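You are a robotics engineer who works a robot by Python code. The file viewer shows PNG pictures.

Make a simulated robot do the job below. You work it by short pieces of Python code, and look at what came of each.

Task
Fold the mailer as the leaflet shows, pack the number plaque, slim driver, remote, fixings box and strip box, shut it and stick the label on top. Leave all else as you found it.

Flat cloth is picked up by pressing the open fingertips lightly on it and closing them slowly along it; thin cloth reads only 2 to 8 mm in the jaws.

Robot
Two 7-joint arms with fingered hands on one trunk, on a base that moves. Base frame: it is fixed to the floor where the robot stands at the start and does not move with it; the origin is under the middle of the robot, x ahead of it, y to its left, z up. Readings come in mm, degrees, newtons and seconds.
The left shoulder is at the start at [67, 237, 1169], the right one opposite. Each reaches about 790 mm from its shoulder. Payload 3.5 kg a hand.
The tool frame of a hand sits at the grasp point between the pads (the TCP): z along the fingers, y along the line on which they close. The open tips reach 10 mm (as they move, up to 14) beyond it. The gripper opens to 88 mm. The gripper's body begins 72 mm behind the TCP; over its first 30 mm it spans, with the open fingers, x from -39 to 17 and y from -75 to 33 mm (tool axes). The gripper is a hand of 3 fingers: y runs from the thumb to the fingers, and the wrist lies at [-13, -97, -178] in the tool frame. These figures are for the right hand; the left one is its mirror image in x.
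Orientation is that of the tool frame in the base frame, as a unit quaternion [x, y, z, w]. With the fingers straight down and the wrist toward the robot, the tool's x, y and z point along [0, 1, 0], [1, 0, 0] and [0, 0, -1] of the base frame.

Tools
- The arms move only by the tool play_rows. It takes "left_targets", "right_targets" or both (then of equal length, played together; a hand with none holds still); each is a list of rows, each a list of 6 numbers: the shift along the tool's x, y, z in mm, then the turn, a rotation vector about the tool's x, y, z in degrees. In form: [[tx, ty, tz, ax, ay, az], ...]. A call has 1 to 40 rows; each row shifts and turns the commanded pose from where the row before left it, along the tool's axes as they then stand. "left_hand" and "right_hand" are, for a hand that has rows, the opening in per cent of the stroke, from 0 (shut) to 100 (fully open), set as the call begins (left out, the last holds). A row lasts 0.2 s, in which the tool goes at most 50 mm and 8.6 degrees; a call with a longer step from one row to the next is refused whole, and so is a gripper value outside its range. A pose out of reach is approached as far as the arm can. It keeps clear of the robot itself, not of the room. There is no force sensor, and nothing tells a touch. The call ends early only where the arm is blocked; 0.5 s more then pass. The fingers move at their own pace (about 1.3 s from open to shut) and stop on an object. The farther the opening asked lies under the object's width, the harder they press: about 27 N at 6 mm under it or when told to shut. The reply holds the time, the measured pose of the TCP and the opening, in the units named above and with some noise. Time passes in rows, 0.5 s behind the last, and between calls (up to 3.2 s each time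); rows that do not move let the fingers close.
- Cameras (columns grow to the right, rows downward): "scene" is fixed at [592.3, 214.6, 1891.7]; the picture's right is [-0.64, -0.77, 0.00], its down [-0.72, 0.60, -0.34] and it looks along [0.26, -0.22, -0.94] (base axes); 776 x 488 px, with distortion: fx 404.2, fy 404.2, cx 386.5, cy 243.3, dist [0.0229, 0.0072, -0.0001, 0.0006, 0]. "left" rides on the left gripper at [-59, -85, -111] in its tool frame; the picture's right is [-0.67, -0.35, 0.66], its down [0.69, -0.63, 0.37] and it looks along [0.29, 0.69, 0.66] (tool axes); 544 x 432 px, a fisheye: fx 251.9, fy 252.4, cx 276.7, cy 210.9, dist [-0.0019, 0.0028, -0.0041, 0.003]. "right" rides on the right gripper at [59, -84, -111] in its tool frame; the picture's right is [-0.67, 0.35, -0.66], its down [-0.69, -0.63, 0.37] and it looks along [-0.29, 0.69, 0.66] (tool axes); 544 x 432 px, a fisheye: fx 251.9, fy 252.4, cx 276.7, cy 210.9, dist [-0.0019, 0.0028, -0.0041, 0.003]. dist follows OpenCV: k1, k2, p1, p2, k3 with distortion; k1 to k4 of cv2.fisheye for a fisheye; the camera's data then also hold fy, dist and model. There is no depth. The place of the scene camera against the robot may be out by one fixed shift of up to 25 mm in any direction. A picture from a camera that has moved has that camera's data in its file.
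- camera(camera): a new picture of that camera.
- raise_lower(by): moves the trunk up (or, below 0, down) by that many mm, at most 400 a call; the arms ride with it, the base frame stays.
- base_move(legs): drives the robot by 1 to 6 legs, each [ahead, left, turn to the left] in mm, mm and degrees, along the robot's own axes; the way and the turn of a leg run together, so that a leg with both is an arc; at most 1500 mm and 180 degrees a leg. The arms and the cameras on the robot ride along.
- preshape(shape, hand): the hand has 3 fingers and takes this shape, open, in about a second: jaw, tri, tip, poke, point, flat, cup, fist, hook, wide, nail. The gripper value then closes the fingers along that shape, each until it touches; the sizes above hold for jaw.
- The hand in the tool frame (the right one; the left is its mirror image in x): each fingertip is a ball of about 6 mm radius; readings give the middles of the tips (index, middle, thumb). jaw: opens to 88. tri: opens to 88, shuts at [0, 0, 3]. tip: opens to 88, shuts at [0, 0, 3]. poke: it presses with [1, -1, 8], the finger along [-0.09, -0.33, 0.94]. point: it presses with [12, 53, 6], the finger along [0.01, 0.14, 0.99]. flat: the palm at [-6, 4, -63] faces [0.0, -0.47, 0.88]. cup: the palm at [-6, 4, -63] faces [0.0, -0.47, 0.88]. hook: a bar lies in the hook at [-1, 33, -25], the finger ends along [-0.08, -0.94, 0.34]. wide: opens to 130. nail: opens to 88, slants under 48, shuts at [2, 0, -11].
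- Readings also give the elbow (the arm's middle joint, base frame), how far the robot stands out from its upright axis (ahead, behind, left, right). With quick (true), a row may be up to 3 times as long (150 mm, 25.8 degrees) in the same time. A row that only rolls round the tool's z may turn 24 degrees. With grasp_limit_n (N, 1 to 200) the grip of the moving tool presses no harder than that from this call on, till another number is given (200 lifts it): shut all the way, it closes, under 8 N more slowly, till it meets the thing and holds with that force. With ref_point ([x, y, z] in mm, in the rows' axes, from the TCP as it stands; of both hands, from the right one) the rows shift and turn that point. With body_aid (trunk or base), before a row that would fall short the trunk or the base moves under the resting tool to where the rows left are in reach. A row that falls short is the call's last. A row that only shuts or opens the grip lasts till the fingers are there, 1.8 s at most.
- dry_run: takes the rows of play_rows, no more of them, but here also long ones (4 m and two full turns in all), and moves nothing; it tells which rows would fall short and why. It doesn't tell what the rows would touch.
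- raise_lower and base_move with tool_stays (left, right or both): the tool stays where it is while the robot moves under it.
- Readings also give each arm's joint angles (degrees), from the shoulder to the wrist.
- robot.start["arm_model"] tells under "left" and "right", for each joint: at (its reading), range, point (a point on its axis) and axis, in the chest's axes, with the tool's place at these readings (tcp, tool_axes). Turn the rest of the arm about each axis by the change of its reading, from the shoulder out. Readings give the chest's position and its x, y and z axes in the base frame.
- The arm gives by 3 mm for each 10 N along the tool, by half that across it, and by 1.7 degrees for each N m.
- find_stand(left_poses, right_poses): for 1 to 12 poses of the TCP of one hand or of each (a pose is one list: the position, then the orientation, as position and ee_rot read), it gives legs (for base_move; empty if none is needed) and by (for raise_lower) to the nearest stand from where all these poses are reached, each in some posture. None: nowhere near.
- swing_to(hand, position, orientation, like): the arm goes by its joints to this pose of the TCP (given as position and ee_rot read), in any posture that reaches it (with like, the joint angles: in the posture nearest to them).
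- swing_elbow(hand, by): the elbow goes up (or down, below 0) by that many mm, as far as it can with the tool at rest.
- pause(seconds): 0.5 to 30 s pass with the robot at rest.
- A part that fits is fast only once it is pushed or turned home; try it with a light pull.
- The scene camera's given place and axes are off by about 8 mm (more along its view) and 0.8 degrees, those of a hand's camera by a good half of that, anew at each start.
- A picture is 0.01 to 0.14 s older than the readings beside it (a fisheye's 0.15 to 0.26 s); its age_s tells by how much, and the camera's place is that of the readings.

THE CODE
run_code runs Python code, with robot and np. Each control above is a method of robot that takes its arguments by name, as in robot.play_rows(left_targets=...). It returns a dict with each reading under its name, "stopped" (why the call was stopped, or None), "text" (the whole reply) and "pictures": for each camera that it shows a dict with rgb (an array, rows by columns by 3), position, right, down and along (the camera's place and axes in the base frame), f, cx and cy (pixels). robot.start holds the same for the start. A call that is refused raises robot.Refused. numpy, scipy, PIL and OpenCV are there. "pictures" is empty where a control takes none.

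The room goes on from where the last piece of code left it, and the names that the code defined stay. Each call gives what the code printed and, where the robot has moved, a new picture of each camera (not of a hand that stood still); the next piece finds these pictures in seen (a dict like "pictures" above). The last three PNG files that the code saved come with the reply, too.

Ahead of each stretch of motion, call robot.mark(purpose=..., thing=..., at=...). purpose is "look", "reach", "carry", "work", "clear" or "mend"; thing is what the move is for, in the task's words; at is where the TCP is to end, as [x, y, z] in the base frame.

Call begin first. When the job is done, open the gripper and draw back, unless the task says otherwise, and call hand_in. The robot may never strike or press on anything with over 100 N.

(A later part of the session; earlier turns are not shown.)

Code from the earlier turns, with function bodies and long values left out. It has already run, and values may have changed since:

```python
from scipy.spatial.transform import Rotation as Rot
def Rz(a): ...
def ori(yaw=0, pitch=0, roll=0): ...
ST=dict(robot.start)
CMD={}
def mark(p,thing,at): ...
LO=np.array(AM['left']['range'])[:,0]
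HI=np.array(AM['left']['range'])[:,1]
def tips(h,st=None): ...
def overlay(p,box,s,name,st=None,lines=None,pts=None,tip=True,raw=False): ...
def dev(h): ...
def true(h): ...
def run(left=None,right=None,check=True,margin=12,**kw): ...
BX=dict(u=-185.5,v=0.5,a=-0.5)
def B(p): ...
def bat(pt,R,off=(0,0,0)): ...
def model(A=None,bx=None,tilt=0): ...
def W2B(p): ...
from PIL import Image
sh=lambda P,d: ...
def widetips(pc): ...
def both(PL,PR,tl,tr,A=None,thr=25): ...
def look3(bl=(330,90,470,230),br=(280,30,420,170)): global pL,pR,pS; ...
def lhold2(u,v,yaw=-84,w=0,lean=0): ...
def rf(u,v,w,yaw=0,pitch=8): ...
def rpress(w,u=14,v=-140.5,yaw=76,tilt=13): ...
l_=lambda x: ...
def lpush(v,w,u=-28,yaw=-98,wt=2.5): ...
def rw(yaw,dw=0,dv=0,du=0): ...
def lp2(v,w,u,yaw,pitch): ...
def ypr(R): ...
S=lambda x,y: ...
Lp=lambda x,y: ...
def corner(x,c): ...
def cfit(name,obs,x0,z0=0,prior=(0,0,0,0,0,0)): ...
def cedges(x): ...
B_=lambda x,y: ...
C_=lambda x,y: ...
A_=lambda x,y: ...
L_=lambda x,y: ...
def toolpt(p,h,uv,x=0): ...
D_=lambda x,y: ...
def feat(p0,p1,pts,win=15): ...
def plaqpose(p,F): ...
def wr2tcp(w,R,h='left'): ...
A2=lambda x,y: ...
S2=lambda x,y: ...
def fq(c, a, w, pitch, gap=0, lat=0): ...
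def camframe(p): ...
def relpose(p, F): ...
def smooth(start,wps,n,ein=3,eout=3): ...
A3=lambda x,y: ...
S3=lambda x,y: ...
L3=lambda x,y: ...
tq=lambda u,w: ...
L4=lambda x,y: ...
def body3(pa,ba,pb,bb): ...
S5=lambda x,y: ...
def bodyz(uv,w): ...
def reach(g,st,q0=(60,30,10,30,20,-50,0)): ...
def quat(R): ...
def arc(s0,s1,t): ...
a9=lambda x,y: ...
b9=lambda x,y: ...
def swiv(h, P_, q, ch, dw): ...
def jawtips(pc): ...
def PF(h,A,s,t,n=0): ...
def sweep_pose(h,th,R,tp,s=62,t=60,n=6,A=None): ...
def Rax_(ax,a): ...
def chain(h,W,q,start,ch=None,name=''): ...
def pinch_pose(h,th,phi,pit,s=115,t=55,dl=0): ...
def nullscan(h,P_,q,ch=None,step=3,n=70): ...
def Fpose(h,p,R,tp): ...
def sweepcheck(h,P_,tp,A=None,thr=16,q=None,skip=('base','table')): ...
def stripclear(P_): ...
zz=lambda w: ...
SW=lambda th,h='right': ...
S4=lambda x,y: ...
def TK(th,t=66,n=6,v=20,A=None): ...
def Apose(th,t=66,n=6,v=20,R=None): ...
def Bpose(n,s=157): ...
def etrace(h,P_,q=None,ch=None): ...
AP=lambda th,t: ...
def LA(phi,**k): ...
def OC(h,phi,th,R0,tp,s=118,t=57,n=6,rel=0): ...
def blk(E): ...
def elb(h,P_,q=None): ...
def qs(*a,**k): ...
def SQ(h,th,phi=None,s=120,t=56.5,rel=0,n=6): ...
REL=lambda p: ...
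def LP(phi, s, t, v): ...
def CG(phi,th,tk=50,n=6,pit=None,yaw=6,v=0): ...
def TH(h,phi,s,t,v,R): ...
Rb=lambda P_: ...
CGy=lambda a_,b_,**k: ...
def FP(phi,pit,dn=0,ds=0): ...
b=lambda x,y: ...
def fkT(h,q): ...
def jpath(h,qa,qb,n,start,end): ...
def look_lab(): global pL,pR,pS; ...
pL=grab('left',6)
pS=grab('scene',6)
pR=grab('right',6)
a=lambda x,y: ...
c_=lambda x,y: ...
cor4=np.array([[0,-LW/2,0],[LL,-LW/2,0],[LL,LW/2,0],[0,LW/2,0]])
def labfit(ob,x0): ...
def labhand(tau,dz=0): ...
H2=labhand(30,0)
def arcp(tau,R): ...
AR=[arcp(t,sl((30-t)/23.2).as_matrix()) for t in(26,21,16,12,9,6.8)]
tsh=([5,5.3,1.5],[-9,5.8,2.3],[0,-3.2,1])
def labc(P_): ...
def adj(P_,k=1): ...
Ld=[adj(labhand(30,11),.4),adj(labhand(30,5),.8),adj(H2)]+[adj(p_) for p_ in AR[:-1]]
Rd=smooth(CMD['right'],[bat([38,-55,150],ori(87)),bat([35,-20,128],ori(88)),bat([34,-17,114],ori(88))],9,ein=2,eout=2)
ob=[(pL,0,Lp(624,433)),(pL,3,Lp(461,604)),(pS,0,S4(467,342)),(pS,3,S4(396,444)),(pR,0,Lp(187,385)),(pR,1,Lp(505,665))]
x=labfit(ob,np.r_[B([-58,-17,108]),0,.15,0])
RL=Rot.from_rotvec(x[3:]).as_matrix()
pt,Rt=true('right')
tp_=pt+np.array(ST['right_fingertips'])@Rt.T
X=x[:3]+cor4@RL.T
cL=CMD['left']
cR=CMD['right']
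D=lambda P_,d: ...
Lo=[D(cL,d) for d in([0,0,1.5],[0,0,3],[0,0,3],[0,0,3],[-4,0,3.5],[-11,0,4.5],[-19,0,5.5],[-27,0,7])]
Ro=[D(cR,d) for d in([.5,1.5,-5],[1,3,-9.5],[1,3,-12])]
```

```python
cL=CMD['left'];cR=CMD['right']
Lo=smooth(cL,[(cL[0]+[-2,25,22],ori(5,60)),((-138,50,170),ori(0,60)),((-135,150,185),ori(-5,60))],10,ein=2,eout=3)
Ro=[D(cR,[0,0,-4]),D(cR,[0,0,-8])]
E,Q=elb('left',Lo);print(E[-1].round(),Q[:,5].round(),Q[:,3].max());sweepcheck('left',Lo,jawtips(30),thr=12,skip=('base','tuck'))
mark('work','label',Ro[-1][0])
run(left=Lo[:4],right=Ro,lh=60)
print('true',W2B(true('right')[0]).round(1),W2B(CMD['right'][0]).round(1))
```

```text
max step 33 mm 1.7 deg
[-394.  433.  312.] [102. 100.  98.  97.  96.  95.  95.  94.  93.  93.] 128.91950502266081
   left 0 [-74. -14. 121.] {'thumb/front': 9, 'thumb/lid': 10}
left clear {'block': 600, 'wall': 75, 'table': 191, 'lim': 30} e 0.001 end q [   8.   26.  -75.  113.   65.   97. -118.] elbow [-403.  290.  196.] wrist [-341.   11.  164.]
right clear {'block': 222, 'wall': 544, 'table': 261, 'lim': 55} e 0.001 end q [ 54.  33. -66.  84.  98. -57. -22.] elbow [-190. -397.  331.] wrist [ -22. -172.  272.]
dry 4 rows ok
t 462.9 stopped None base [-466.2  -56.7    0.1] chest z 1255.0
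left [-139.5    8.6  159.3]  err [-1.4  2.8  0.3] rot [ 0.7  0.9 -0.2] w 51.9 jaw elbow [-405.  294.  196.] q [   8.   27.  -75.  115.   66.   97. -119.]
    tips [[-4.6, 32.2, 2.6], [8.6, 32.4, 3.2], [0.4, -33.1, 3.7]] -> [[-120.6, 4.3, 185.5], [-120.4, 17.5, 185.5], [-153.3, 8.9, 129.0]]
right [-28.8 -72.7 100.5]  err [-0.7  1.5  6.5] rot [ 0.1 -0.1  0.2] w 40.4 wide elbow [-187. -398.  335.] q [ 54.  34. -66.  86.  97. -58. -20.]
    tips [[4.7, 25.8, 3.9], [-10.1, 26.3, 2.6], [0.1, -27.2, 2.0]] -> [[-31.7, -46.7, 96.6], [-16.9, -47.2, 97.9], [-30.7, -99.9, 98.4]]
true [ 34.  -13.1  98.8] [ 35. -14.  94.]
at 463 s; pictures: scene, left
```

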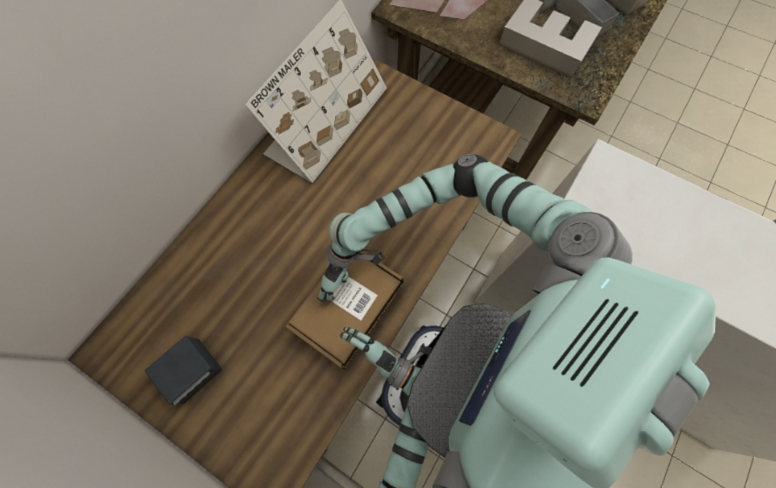

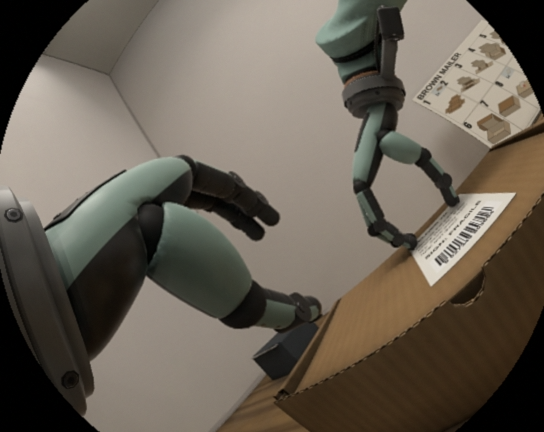

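```python
R0_=ori(88);Pz=lambda u,w:bat([u,-14.5,w],R0_)
Rd=[Pz(35,101),Pz(28,108),Pz(8,108),Pz(-1,102),Pz(-1,96),Pz(-1,93),Pz(-1,93)]
Re=[Pz(-1,100),Pz(-9,107),Pz(-31,107),Pz(-40,101),Pz(-40,95),Pz(-40,91.5),Pz(-40,91.5)]
both([CMD['left']],Rd+Re,jawtips(60),widetips(32))
mark('work','label',Rd[-1][0]);run(right=Rd,quiet=True);print(dev('right'),W2B(true('right')[0]).round(1))
mark('work','label',Re[-1][0]);run(right=Re);print(W2B(true('right')[0]).round(1))
```

```text
hands (35, 10, 'index', 'index')
right clear {'block': 207, 'wall': 543, 'table': 257, 'lim': 50} e 0.001 end q [ 52.  36. -68.  93.  91. -56. -14.] elbow [-201. -414.  328.] wrist [ -58. -171.  271.]
dry 7 rows ok
(array([-2. ,  0.8,  6.1]), array([-0.02, -0.11,  0.04])) [ -2.7 -12.5  98. ]
right clear {'block': 192, 'wall': 542, 'table': 252, 'lim': 41} e 0.001 end q [ 49.  38. -70. 101.  84. -55.  -6.] elbow [-213. -427.  323.] wrist [ -97. -169.  269.]
dry 7 rows ok
t 466.3 stopped None base [-466.2  -56.7    0.1] chest z 1254.4
left [-139.3    8.4  159.6]  err [-1.2  2.7  0.6] rot [0.6 0.8 0. ] w 51.9 jaw elbow [-403.  289.  198.] q [   8.   26.  -75.  115.   66.   97. -119.]
    tips [[-4.6, 32.2, 2.6], [8.6, 32.4, 3.2], [0.4, -33.1, 3.7]] -> [[-120.5, 4.2, 185.9], [-120.3, 17.4, 185.9], [-153.1, 8.7, 129.2]]
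right [-104.5  -72.2   97.7]  err [-1.5 -0.3  6.2] rot [0.2 0.2 0.3] w 42.2 wide elbow [-207. -431.  327.] q [ 50.  39. -70. 104.  83. -56.  -4.]
    tips [[4.8, 26.9, 4.1], [-8.7, 26.9, 2.7], [0.1, -27.2, 2.0]] -> [[-107.5, -45.1, 93.7], [-94.1, -46.0, 95.0], [-106.4, -99.4, 95.6]]
[-43.3 -13.7  96. ]
at 466 s; pictures: scene, right
```

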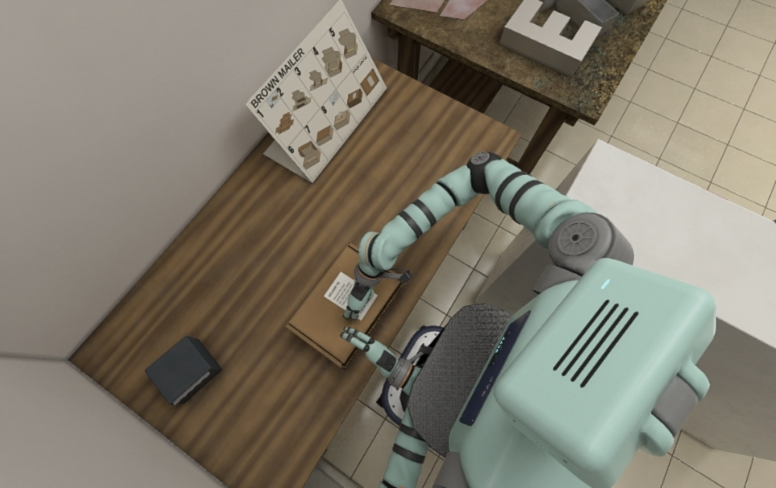

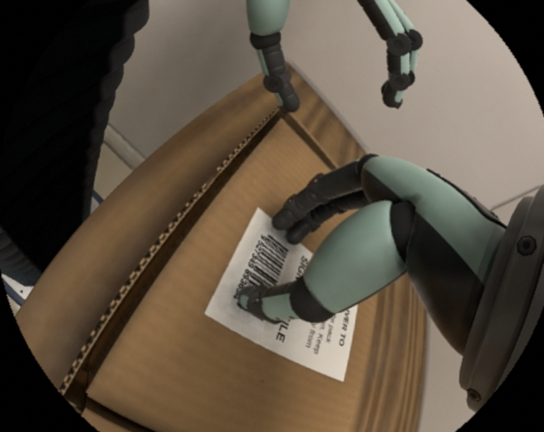

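```python
cL=CMD['left'];cR=CMD['right']
PR=smooth(cR,[D(cR,[0,0,25]),D(cR,[0,-12,65]),(D(cR,[10,-75,125])[0],cR[1])],9,ein=2,eout=2)
tL=(cL[0]+np.array([-5,15,70]),Rz(-22)@cL[1])
PL=smooth(cL,[sh(cL,[0,2,20]),tL],9,ein=2,eout=2)
for h,P in(('left',PL),('right',PR)):
    E,Q=elb(h,P);print(h,E.round());print(Q[-1].round())
print(run(left=PL,right=PR,dry=True))
print(ST['left_elbow'] if 'left_elbow' in ST else [k for k in ST])
```

```text
max step 23 mm 0.0 deg
max step 12 mm 3.9 deg
left [[-404.  291.  195.]
 [-404.  292.  195.]
 [-397.  305.  202.]
 [-387.  323.  212.]
 [-376.  339.  224.]
 [-366.  356.  238.]
 [-356.  371.  254.]
 [-350.  381.  265.]
 [-347.  386.  271.]]
[  21.   49.  -81.  135.   83.   82. -109.]
right [[-211. -429.  326.]
 [-207. -431.  334.]
 [-203. -438.  347.]
 [-202. -448.  361.]
 [-203. -458.  373.]
 [-206. -471.  386.]
 [-213. -485.  399.]
 [-219. -494.  407.]
 [-222. -499.  411.]]
[ 57.  58. -62. 117. 105. -62.  -5.]
left clear {'block': 698, 'wall': -20, 'table': 203, 'lim': 9} e 0.001 end q [  21.   49.  -81.  135.   83.   82. -109.] elbow [-347.  386.  271.] wrist [-329.  102.  234.]
right clear {'block': 196, 'wall': 542, 'table': 256, 'lim': 27} e 0.000 end q [ 57.  58. -62. 117. 105. -62.  -5.] elbow [-222. -499.  411.] wrist [ -90. -245.  394.]
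dry 9 rows ok
False
[402.5, 399.0, 976.6]
at 466 s; pictures: scene
```

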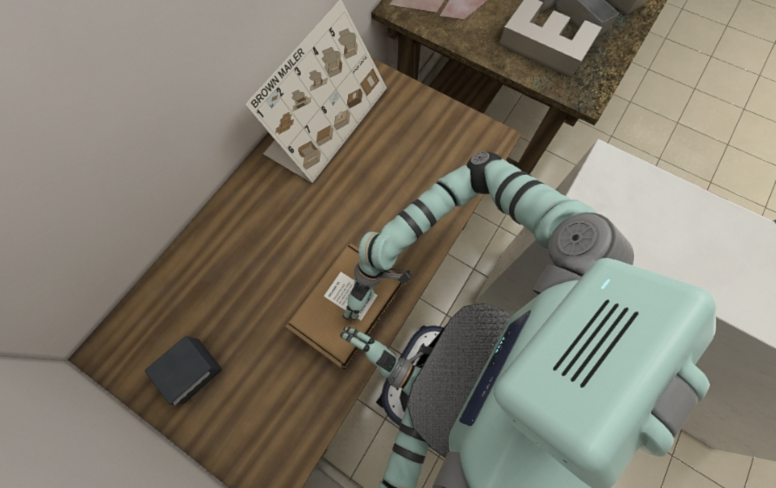

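```python
import io,contextlib
res=[]
for du in(-20,0,25):
  for dv in(-30,-10,10):
    for dz in(45,70):
      for yaw in(-25,-10,0,15):
        for pit in(60,75):
          tl=(cL[0]+np.array([du,dv,dz]),ori(-2.06+yaw,pit))
          with contextlib.redirect_stdout(io.StringIO()):
              P=smooth(cL,[tl],4,ein=0,eout=0)
          E,Q=elb('left',P)
          res.append((E[:,1].max().round(),du,dv,dz,yaw,pit,np.minimum(Q-LO,HI-Q).min().round(),E[-1].round().tolist()))
res.sort()
for r in res[:25]:print(r)
print([r for r in res if r[1]==0 and r[2]==-10 and r[3]==70])
```

```text
(np.float64(271.0), 25, -30, 45, 15, 75, np.float64(34.0), [-401.0, 215.0, 177.0])
(np.float64(272.0), -20, -30, 45, 15, 75, np.float64(33.0), [-437.0, 218.0, 174.0])
(np.float64(272.0), -20, -30, 70, 15, 75, np.float64(31.0), [-436.0, 219.0, 174.0])
(np.float64(272.0), 0, -30, 45, 15, 60, np.float64(30.0), [-430.0, 213.0, 174.0])
(np.float64(272.0), 0, -30, 45, 15, 75, np.float64(33.0), [-421.0, 217.0, 175.0])
(np.float64(272.0), 0, -30, 70, 15, 60, np.float64(27.0), [-430.0, 208.0, 174.0])
(np.float64(272.0), 0, -30, 70, 15, 75, np.float64(32.0), [-420.0, 218.0, 175.0])
(np.float64(272.0), 25, -30, 45, 15, 60, np.float64(31.0), [-408.0, 212.0, 176.0])
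(np.float64(272.0), 25, -30, 70, 15, 60, np.float64(29.0), [-408.0, 207.0, 175.0])
(np.float64(272.0), 25, -30, 70, 15, 75, np.float64(32.0), [-399.0, 216.0, 178.0])
(np.float64(273.0), -20, -30, 45, 15, 60, np.float64(30.0), [-447.0, 214.0, 174.0])
(np.float64(273.0), -20, -30, 70, 15, 60, np.float64(26.0), [-448.0, 209.0, 173.0])
(np.float64(276.0), 0, -10, 45, 15, 75, np.float64(32.0), [-423.0, 236.0, 178.0])
(np.float64(276.0), 25, -10, 45, 15, 75, np.float64(33.0), [-403.0, 234.0, 179.0])
(np.float64(277.0), -20, -10, 45, 15, 60, np.float64(27.0), [-448.0, 234.0, 176.0])
(np.float64(277.0), -20, -10, 45, 15, 75, np.float64(32.0), [-439.0, 237.0, 177.0])
(np.float64(277.0), -20, -10, 70, 15, 75, np.float64(31.0), [-438.0, 238.0, 177.0])
(np.float64(277.0), 0, -10, 45, 15, 60, np.float64(29.0), [-431.0, 233.0, 176.0])
(np.float64(277.0), 0, -10, 70, 15, 60, np.float64(24.0), [-431.0, 228.0, 176.0])
(np.float64(277.0), 0, -10, 70, 15, 75, np.float64(31.0), [-422.0, 237.0, 178.0])
(np.float64(277.0), 25, -10, 45, 15, 60, np.float64(30.0), [-409.0, 232.0, 178.0])
(np.float64(277.0), 25, -10, 70, 15, 60, np.float64(26.0), [-409.0, 228.0, 178.0])
(np.float64(277.0), 25, -10, 70, 15, 75, np.float64(32.0), [-401.0, 236.0, 180.0])
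(np.float64(278.0), -20, -10, 70, 15, 60, np.float64(23.0), [-449.0, 229.0, 175.0])
(np.float64(281.0), -20, 10, 45, 15, 75, np.float64(32.0), [-441.0, 256.0, 181.0])
[(np.float64(277.0), 0, -10, 70, 15, 60, np.float64(24.0), [-431.0, 228.0, 176.0]), (np.float64(277.0), 0, -10, 70, 15, 75, np.float64(31.0), [-422.0, 237.0, 178.0]), (np.float64(296.0), 0, -10, 70, 0, 60, np.float64(17.0), [-392.0, 296.0, 199.0]), (np.float64(297.0), 0, -10, 70, 0, 75, np.float64(27.0), [-387.0, 297.0, 200.0]), (np.float64(331.0), 0, -10, 70, -10, 75, np.float64(24.0), [-361.0, 331.0, 224.0]), (np.float64(336.0), 0, -10, 70, -10, 60, np.float64(13.0), [-361.0, 336.0, 227.0]), (np.float64(370.0), 0, -10, 70, -25, 75, np.float64(22.0), [-323.0, 370.0, 268.0]), (np.float64(382.0), 0, -10, 70, -25, 60, np.float64(11.0), [-318.0, 382.0, 283.0])]
at 466 s; pictures: none, as the robot has not moved
```

```python
cL=CMD['left'];cR=CMD['right']
eR=(D(cR,[5,-85,125])[0],cR[1])
mark('clear','label and mailer',eR[0])
r=run(right=[D(cR,[0,0,8]),D(cR,[0,0,22]),D(cR,[0,-2,38])])
c2=CMD['right']
PR=smooth(c2,[D(cR,[0,-22,72]),eR],7,ein=1,eout=2)
PL=smooth(cL,[(cL[0]+np.array([-5,3,70]),ori(3,68))],7,ein=1,eout=2)
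r=run(left=PL,right=PR,lh=100,rh=70)
print(r['text'])
look3()
```

```text
right clear {'block': 196, 'wall': 542, 'table': 256, 'lim': 37} e 0.000 end q [ 53.  41. -68. 107.  87. -58.  -1.] elbow [-204. -436.  343.] wrist [ -97. -171.  307.]
dry 3 rows ok
t 467.3 stopped None base [-466.2  -56.7    0.1] chest z 1254.0
left [-138.7    8.6  158.9]  err [-0.6  2.9 -0.1] rot [0.6 1.  0.1] w 51.9 jaw elbow [-407.  292.  193.] q [   8.   27.  -75.  115.   66.   97. -119.]
    tips [[-4.6, 32.2, 2.6], [8.6, 32.4, 3.2], [0.4, -33.1, 3.7]] -> [[-119.8, 4.5, 185.1], [-119.7, 17.7, 185.1], [-152.6, 8.9, 128.6]]
right [-103.4  -75.2  131.3]  err [-0.3 -1.3  1.8] rot [-0.   0.4  0.3] w 41.3 wide elbow [-201. -439.  343.] q [ 53.  41. -69. 108.  86. -59.   0.]
    tips [[4.8, 26.9, 4.1], [-9.1, 27.2, 4.2], [0.3, -26.1, 1.9]] -> [[-106.4, -48.1, 127.2], [-92.5, -48.7, 127.0], [-105.4, -101.3, 129.4]]
max step 23 mm 0.0 deg
max step 13 mm 1.5 deg
left clear {'block': 698, 'wall': 73, 'table': 202, 'lim': 21} e 0.001 end q [   7.   26.  -73.  122.   59.   96. -125.] elbow [-408.  291.  194.] wrist [-345.   11.  206.]
right clear {'block': 217, 'wall': 549, 'table': 279, 'lim': 24} e 0.000 end q [ 56.  60. -62. 119. 105. -62.  -6.] elbow [-228. -509.  414.] wrist [ -95. -255.  394.]
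dry 7 rows ok
t 469.2 stopped None base [-466.2  -56.7    0.1] chest z 1254.2
left [-143.6   10.2  228.6]  err [-0.4  1.5 -0.4] rot [ 0.4  1.  -0.3] w 81.7 jaw elbow [-410.  294.  197.] q [   7.   27.  -73.  124.   60.   95. -126.]
    tips [[-6.3, 49.9, 2.0], [10.1, 50.0, 2.5], [0.5, -50.7, 1.4]] -> [[-122.0, 4.6, 273.7], [-122.2, 21.0, 273.7], [-162.2, 10.2, 181.4]]
right [-102.  -158.1  218.7]  err [-0.9 -1.   2.2] rot [-0.   0.4  0.3] w 89.3 wide elbow [-226. -512.  417.] q [ 57.  61. -62. 120. 105. -62.  -5.]
    tips [[5.8, 50.9, 1.8], [-8.9, 52.1, 1.5], [-0.7, -53.1, 1.0]] -> [[-104.4, -107.0, 216.8], [-89.7, -106.7, 217.0], [-104.8, -211.2, 217.7]]
clock: 469.2
left_position: [735.3, 213.8, 1007.5]
left_ee_rot: [0.476, 0.685, 0.456, 0.311]
left_gripper_width: 81.7
left_shape: jaw
left_fingertips: [[-6.3, 49.9, 2.0], [10.1, 50.0, 2.5], [0.5, -50.7, 1.4]]
left_joint angles: [7.1, 26.7, -73.1, 123.5, 60.3, 95.1, -125.6]
left_elbow: [393.6, 401.3, 976.2]
right_position: [827.0, 66.6, 997.6]
right_ee_rot: [-0.124, 0.992, -0.001, -0.003]
right_gripper_width: 89.3
right_shape: wide
right_fingertips: [[5.8, 50.9, 1.8], [-8.9, 52.1, 1.5], [-0.7, -53.1, 1.0]]
right_joint angles: [56.6, 60.8, -61.8, 120.0, 104.8, -61.8, -5.2]
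right_elbow: [818.4, -308.2, 1196.1]
left joints allow a turn about the tool's z of: [60.0, -70.0]
right joints allow a turn about the tool's z of: [100.0, -240.0]
trunk travel left (down, up): [-330.0, 125.0]
robot x, y, heading: [449.3, 50.2, 18.2]
stands out: [425.0, 264.0, 413.0, 518.0]
chest position: [434.2, 44.2, 1254.2]
chest axes: [[0.95, 0.3092, -0.0442], [-0.3095, 0.9509, 0.0005], [0.0422, 0.0132, 0.999]]
left [[-61.7, 61.3, 273.7], [-62.6, 77.7, 273.7], [-102.1, 65.5, 181.4]]
right [[-40.2, -49.5, 216.8], [-25.4, -48.8, 217.0], [-36.8, -153.7, 217.7]]
at 469 s; pictures: scene, right, left, s.png, l.png, r.png
```

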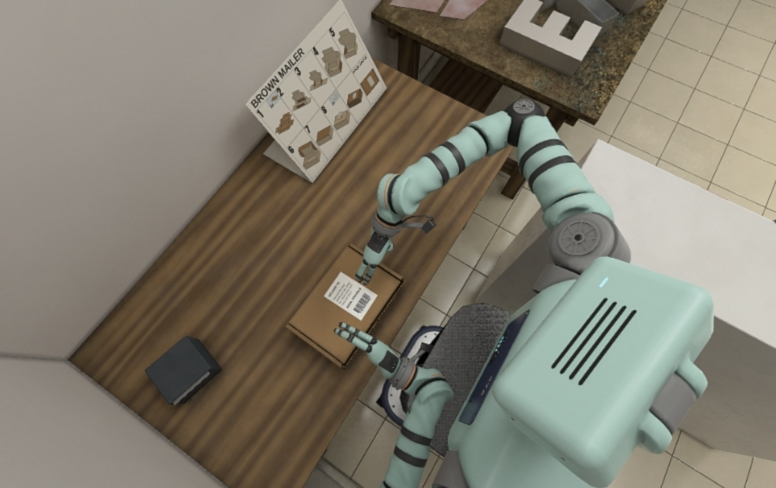

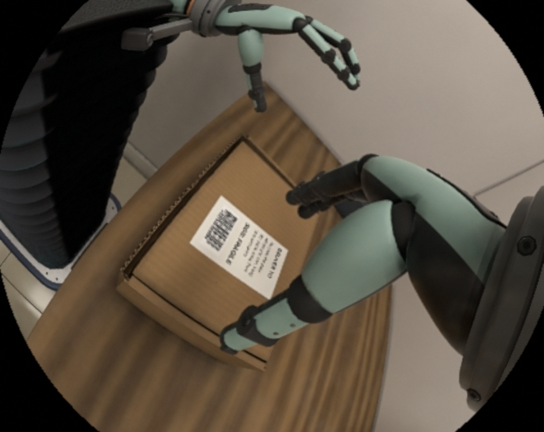

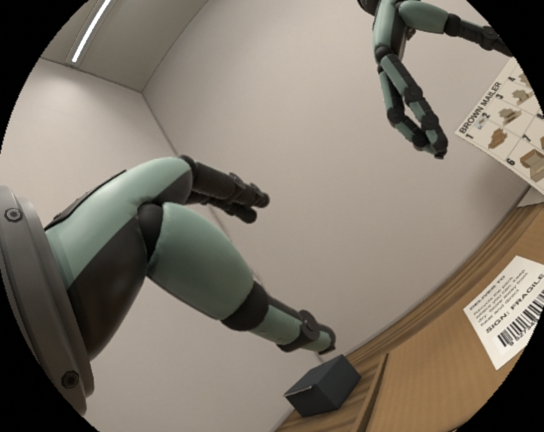

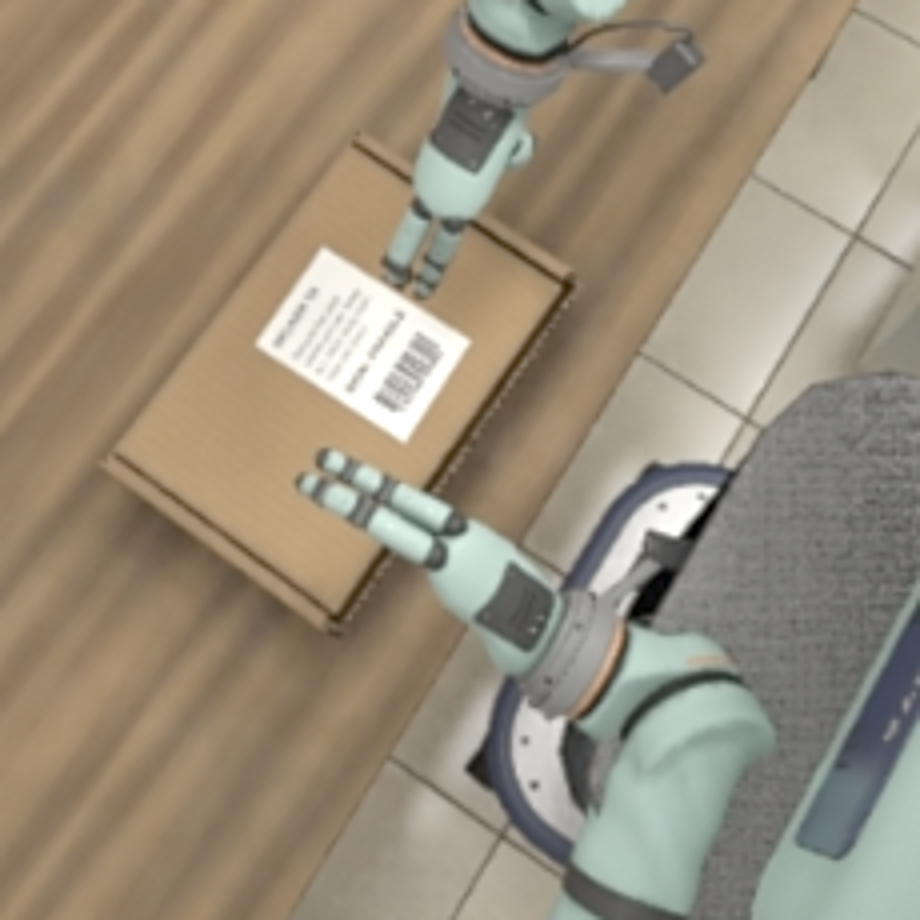

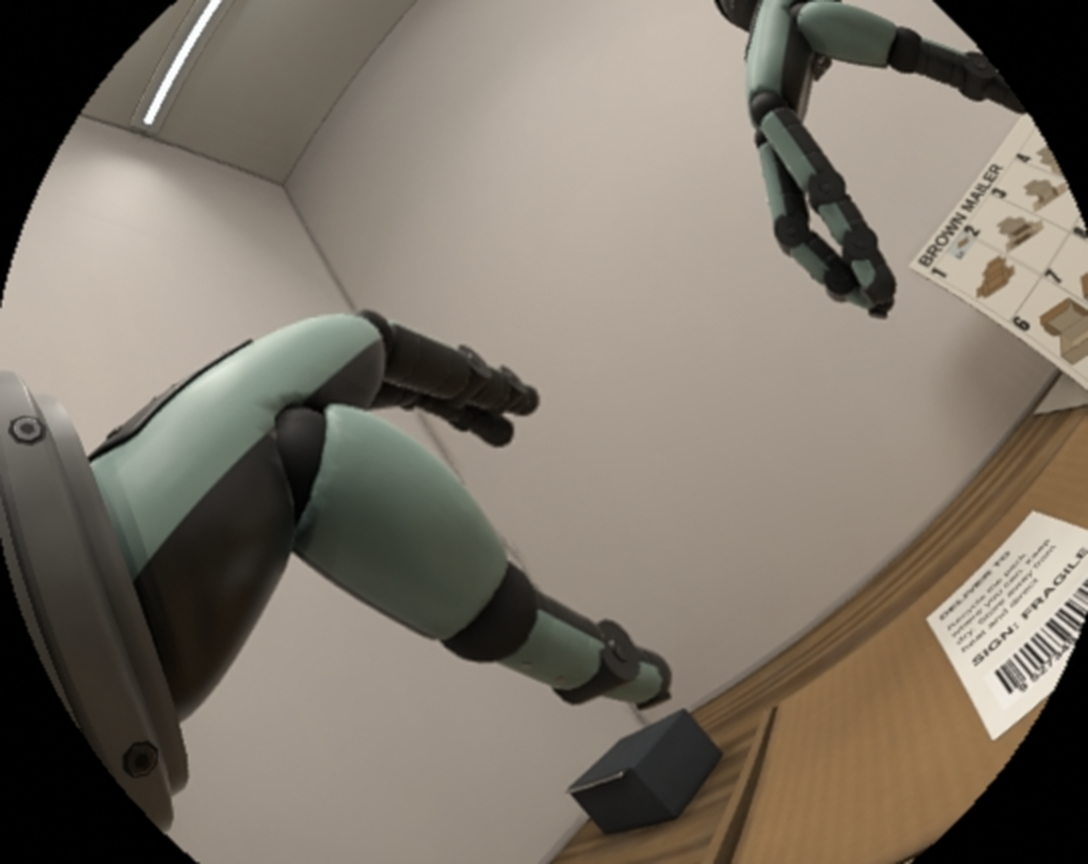

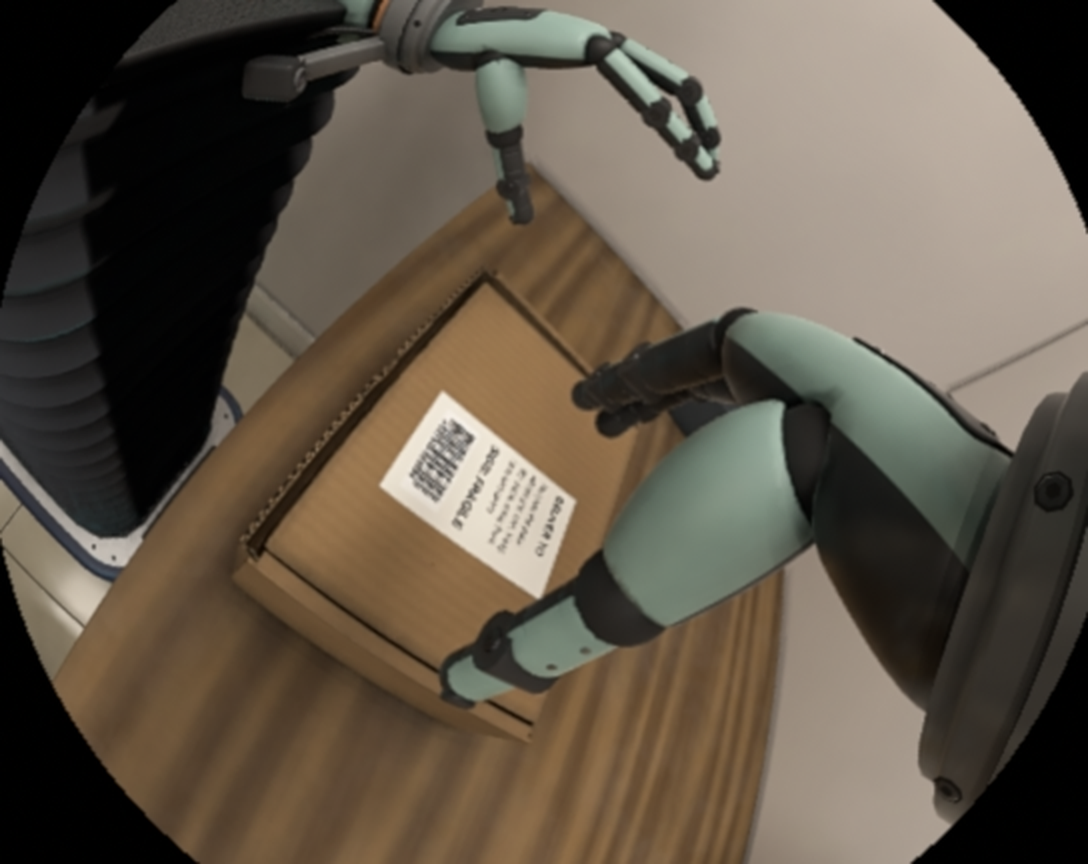

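```python
a=robot.start['pictures']['scene']['rgb'];b=pS['rgb']
Image.fromarray(np.vstack([a,b]).astype('uint8')).resize((1164,1464),Image.LANCZOS).save('cmp.png')
bl=((a.astype(float)+b)/2).astype('uint8')
Image.fromarray(bl).resize((1552,976),Image.LANCZOS).save('bl.png')
```

```text
at 469 s; pictures: cmp.png, bl.png
```

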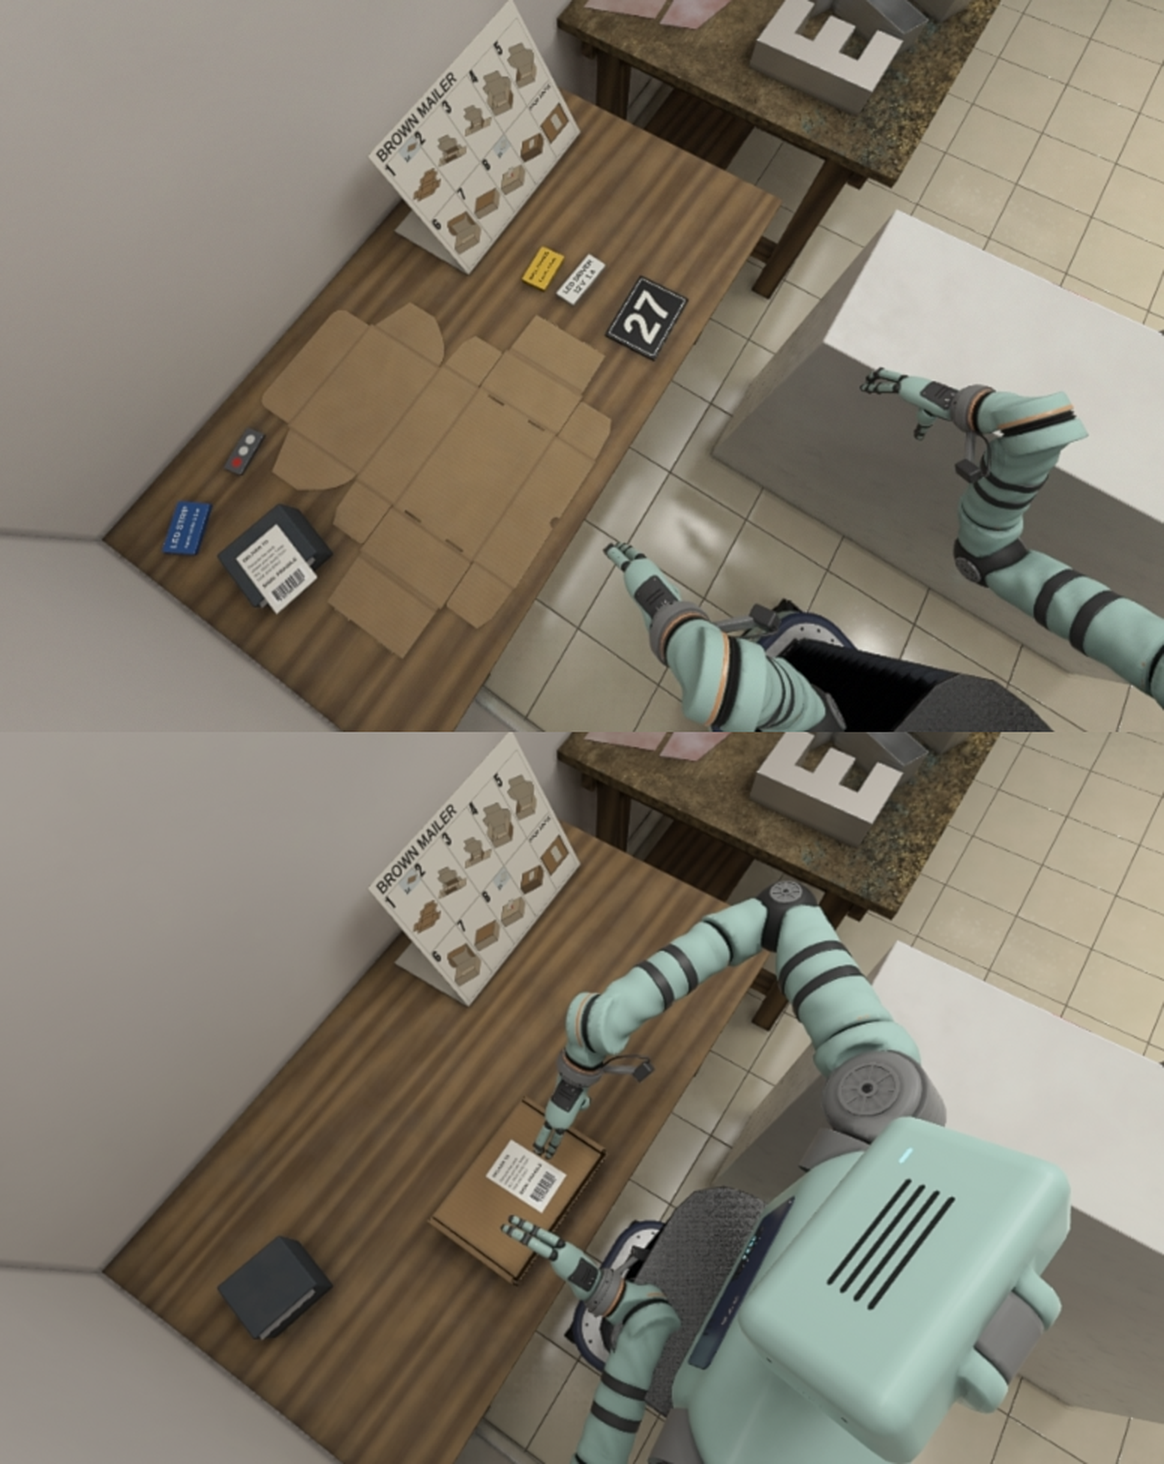

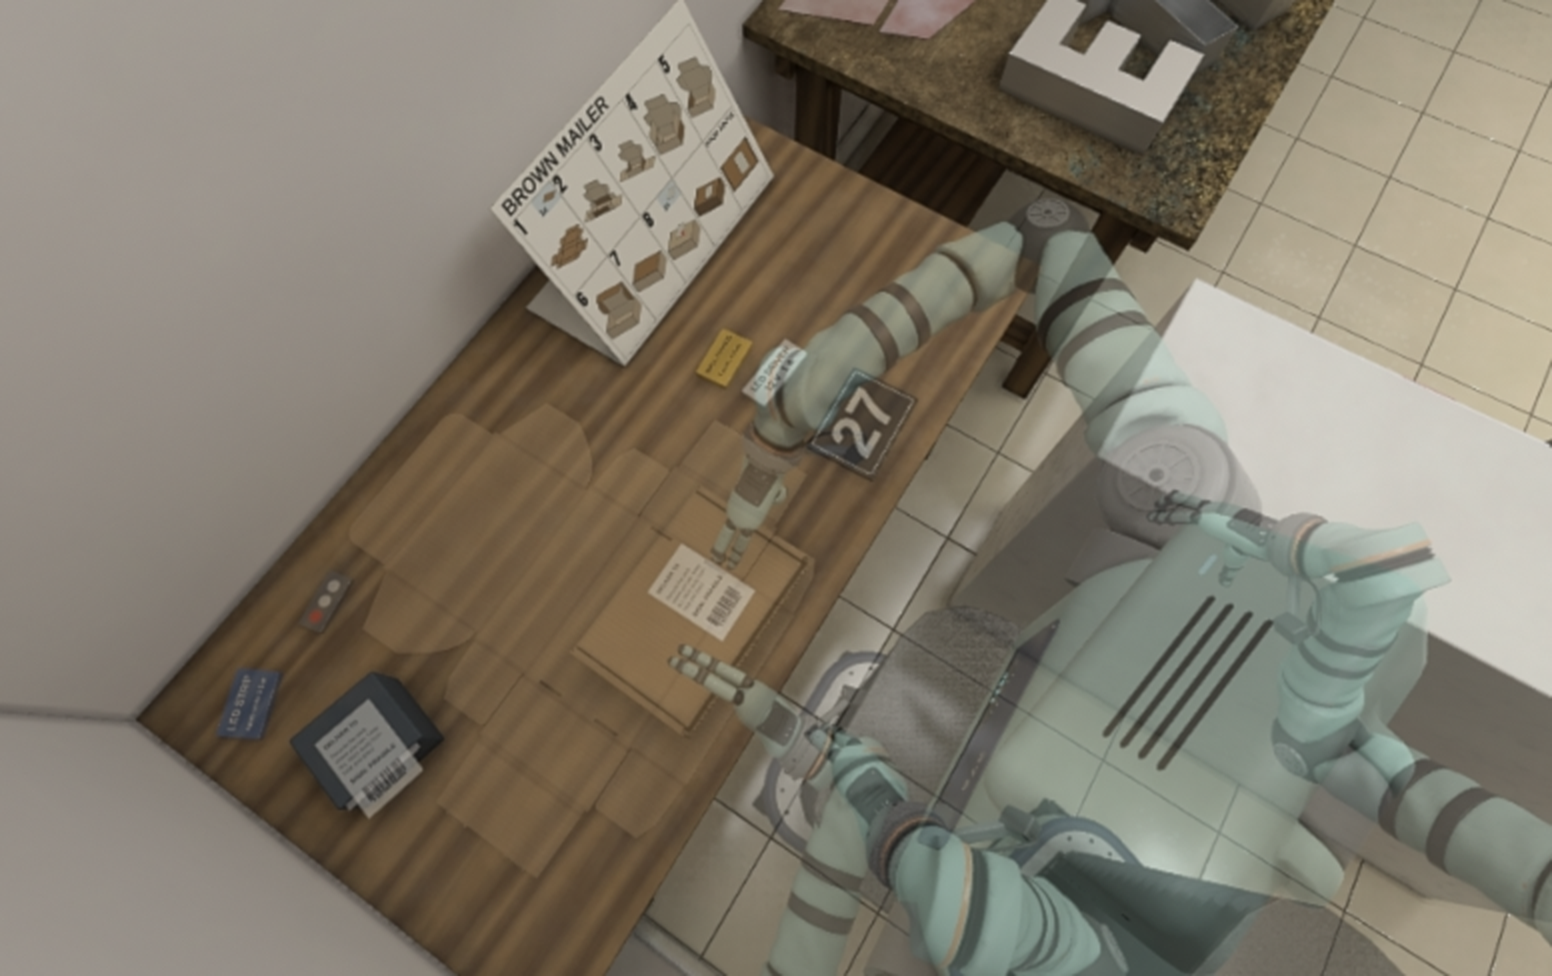

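Request:
hand_in()

```text
Handed in.
```

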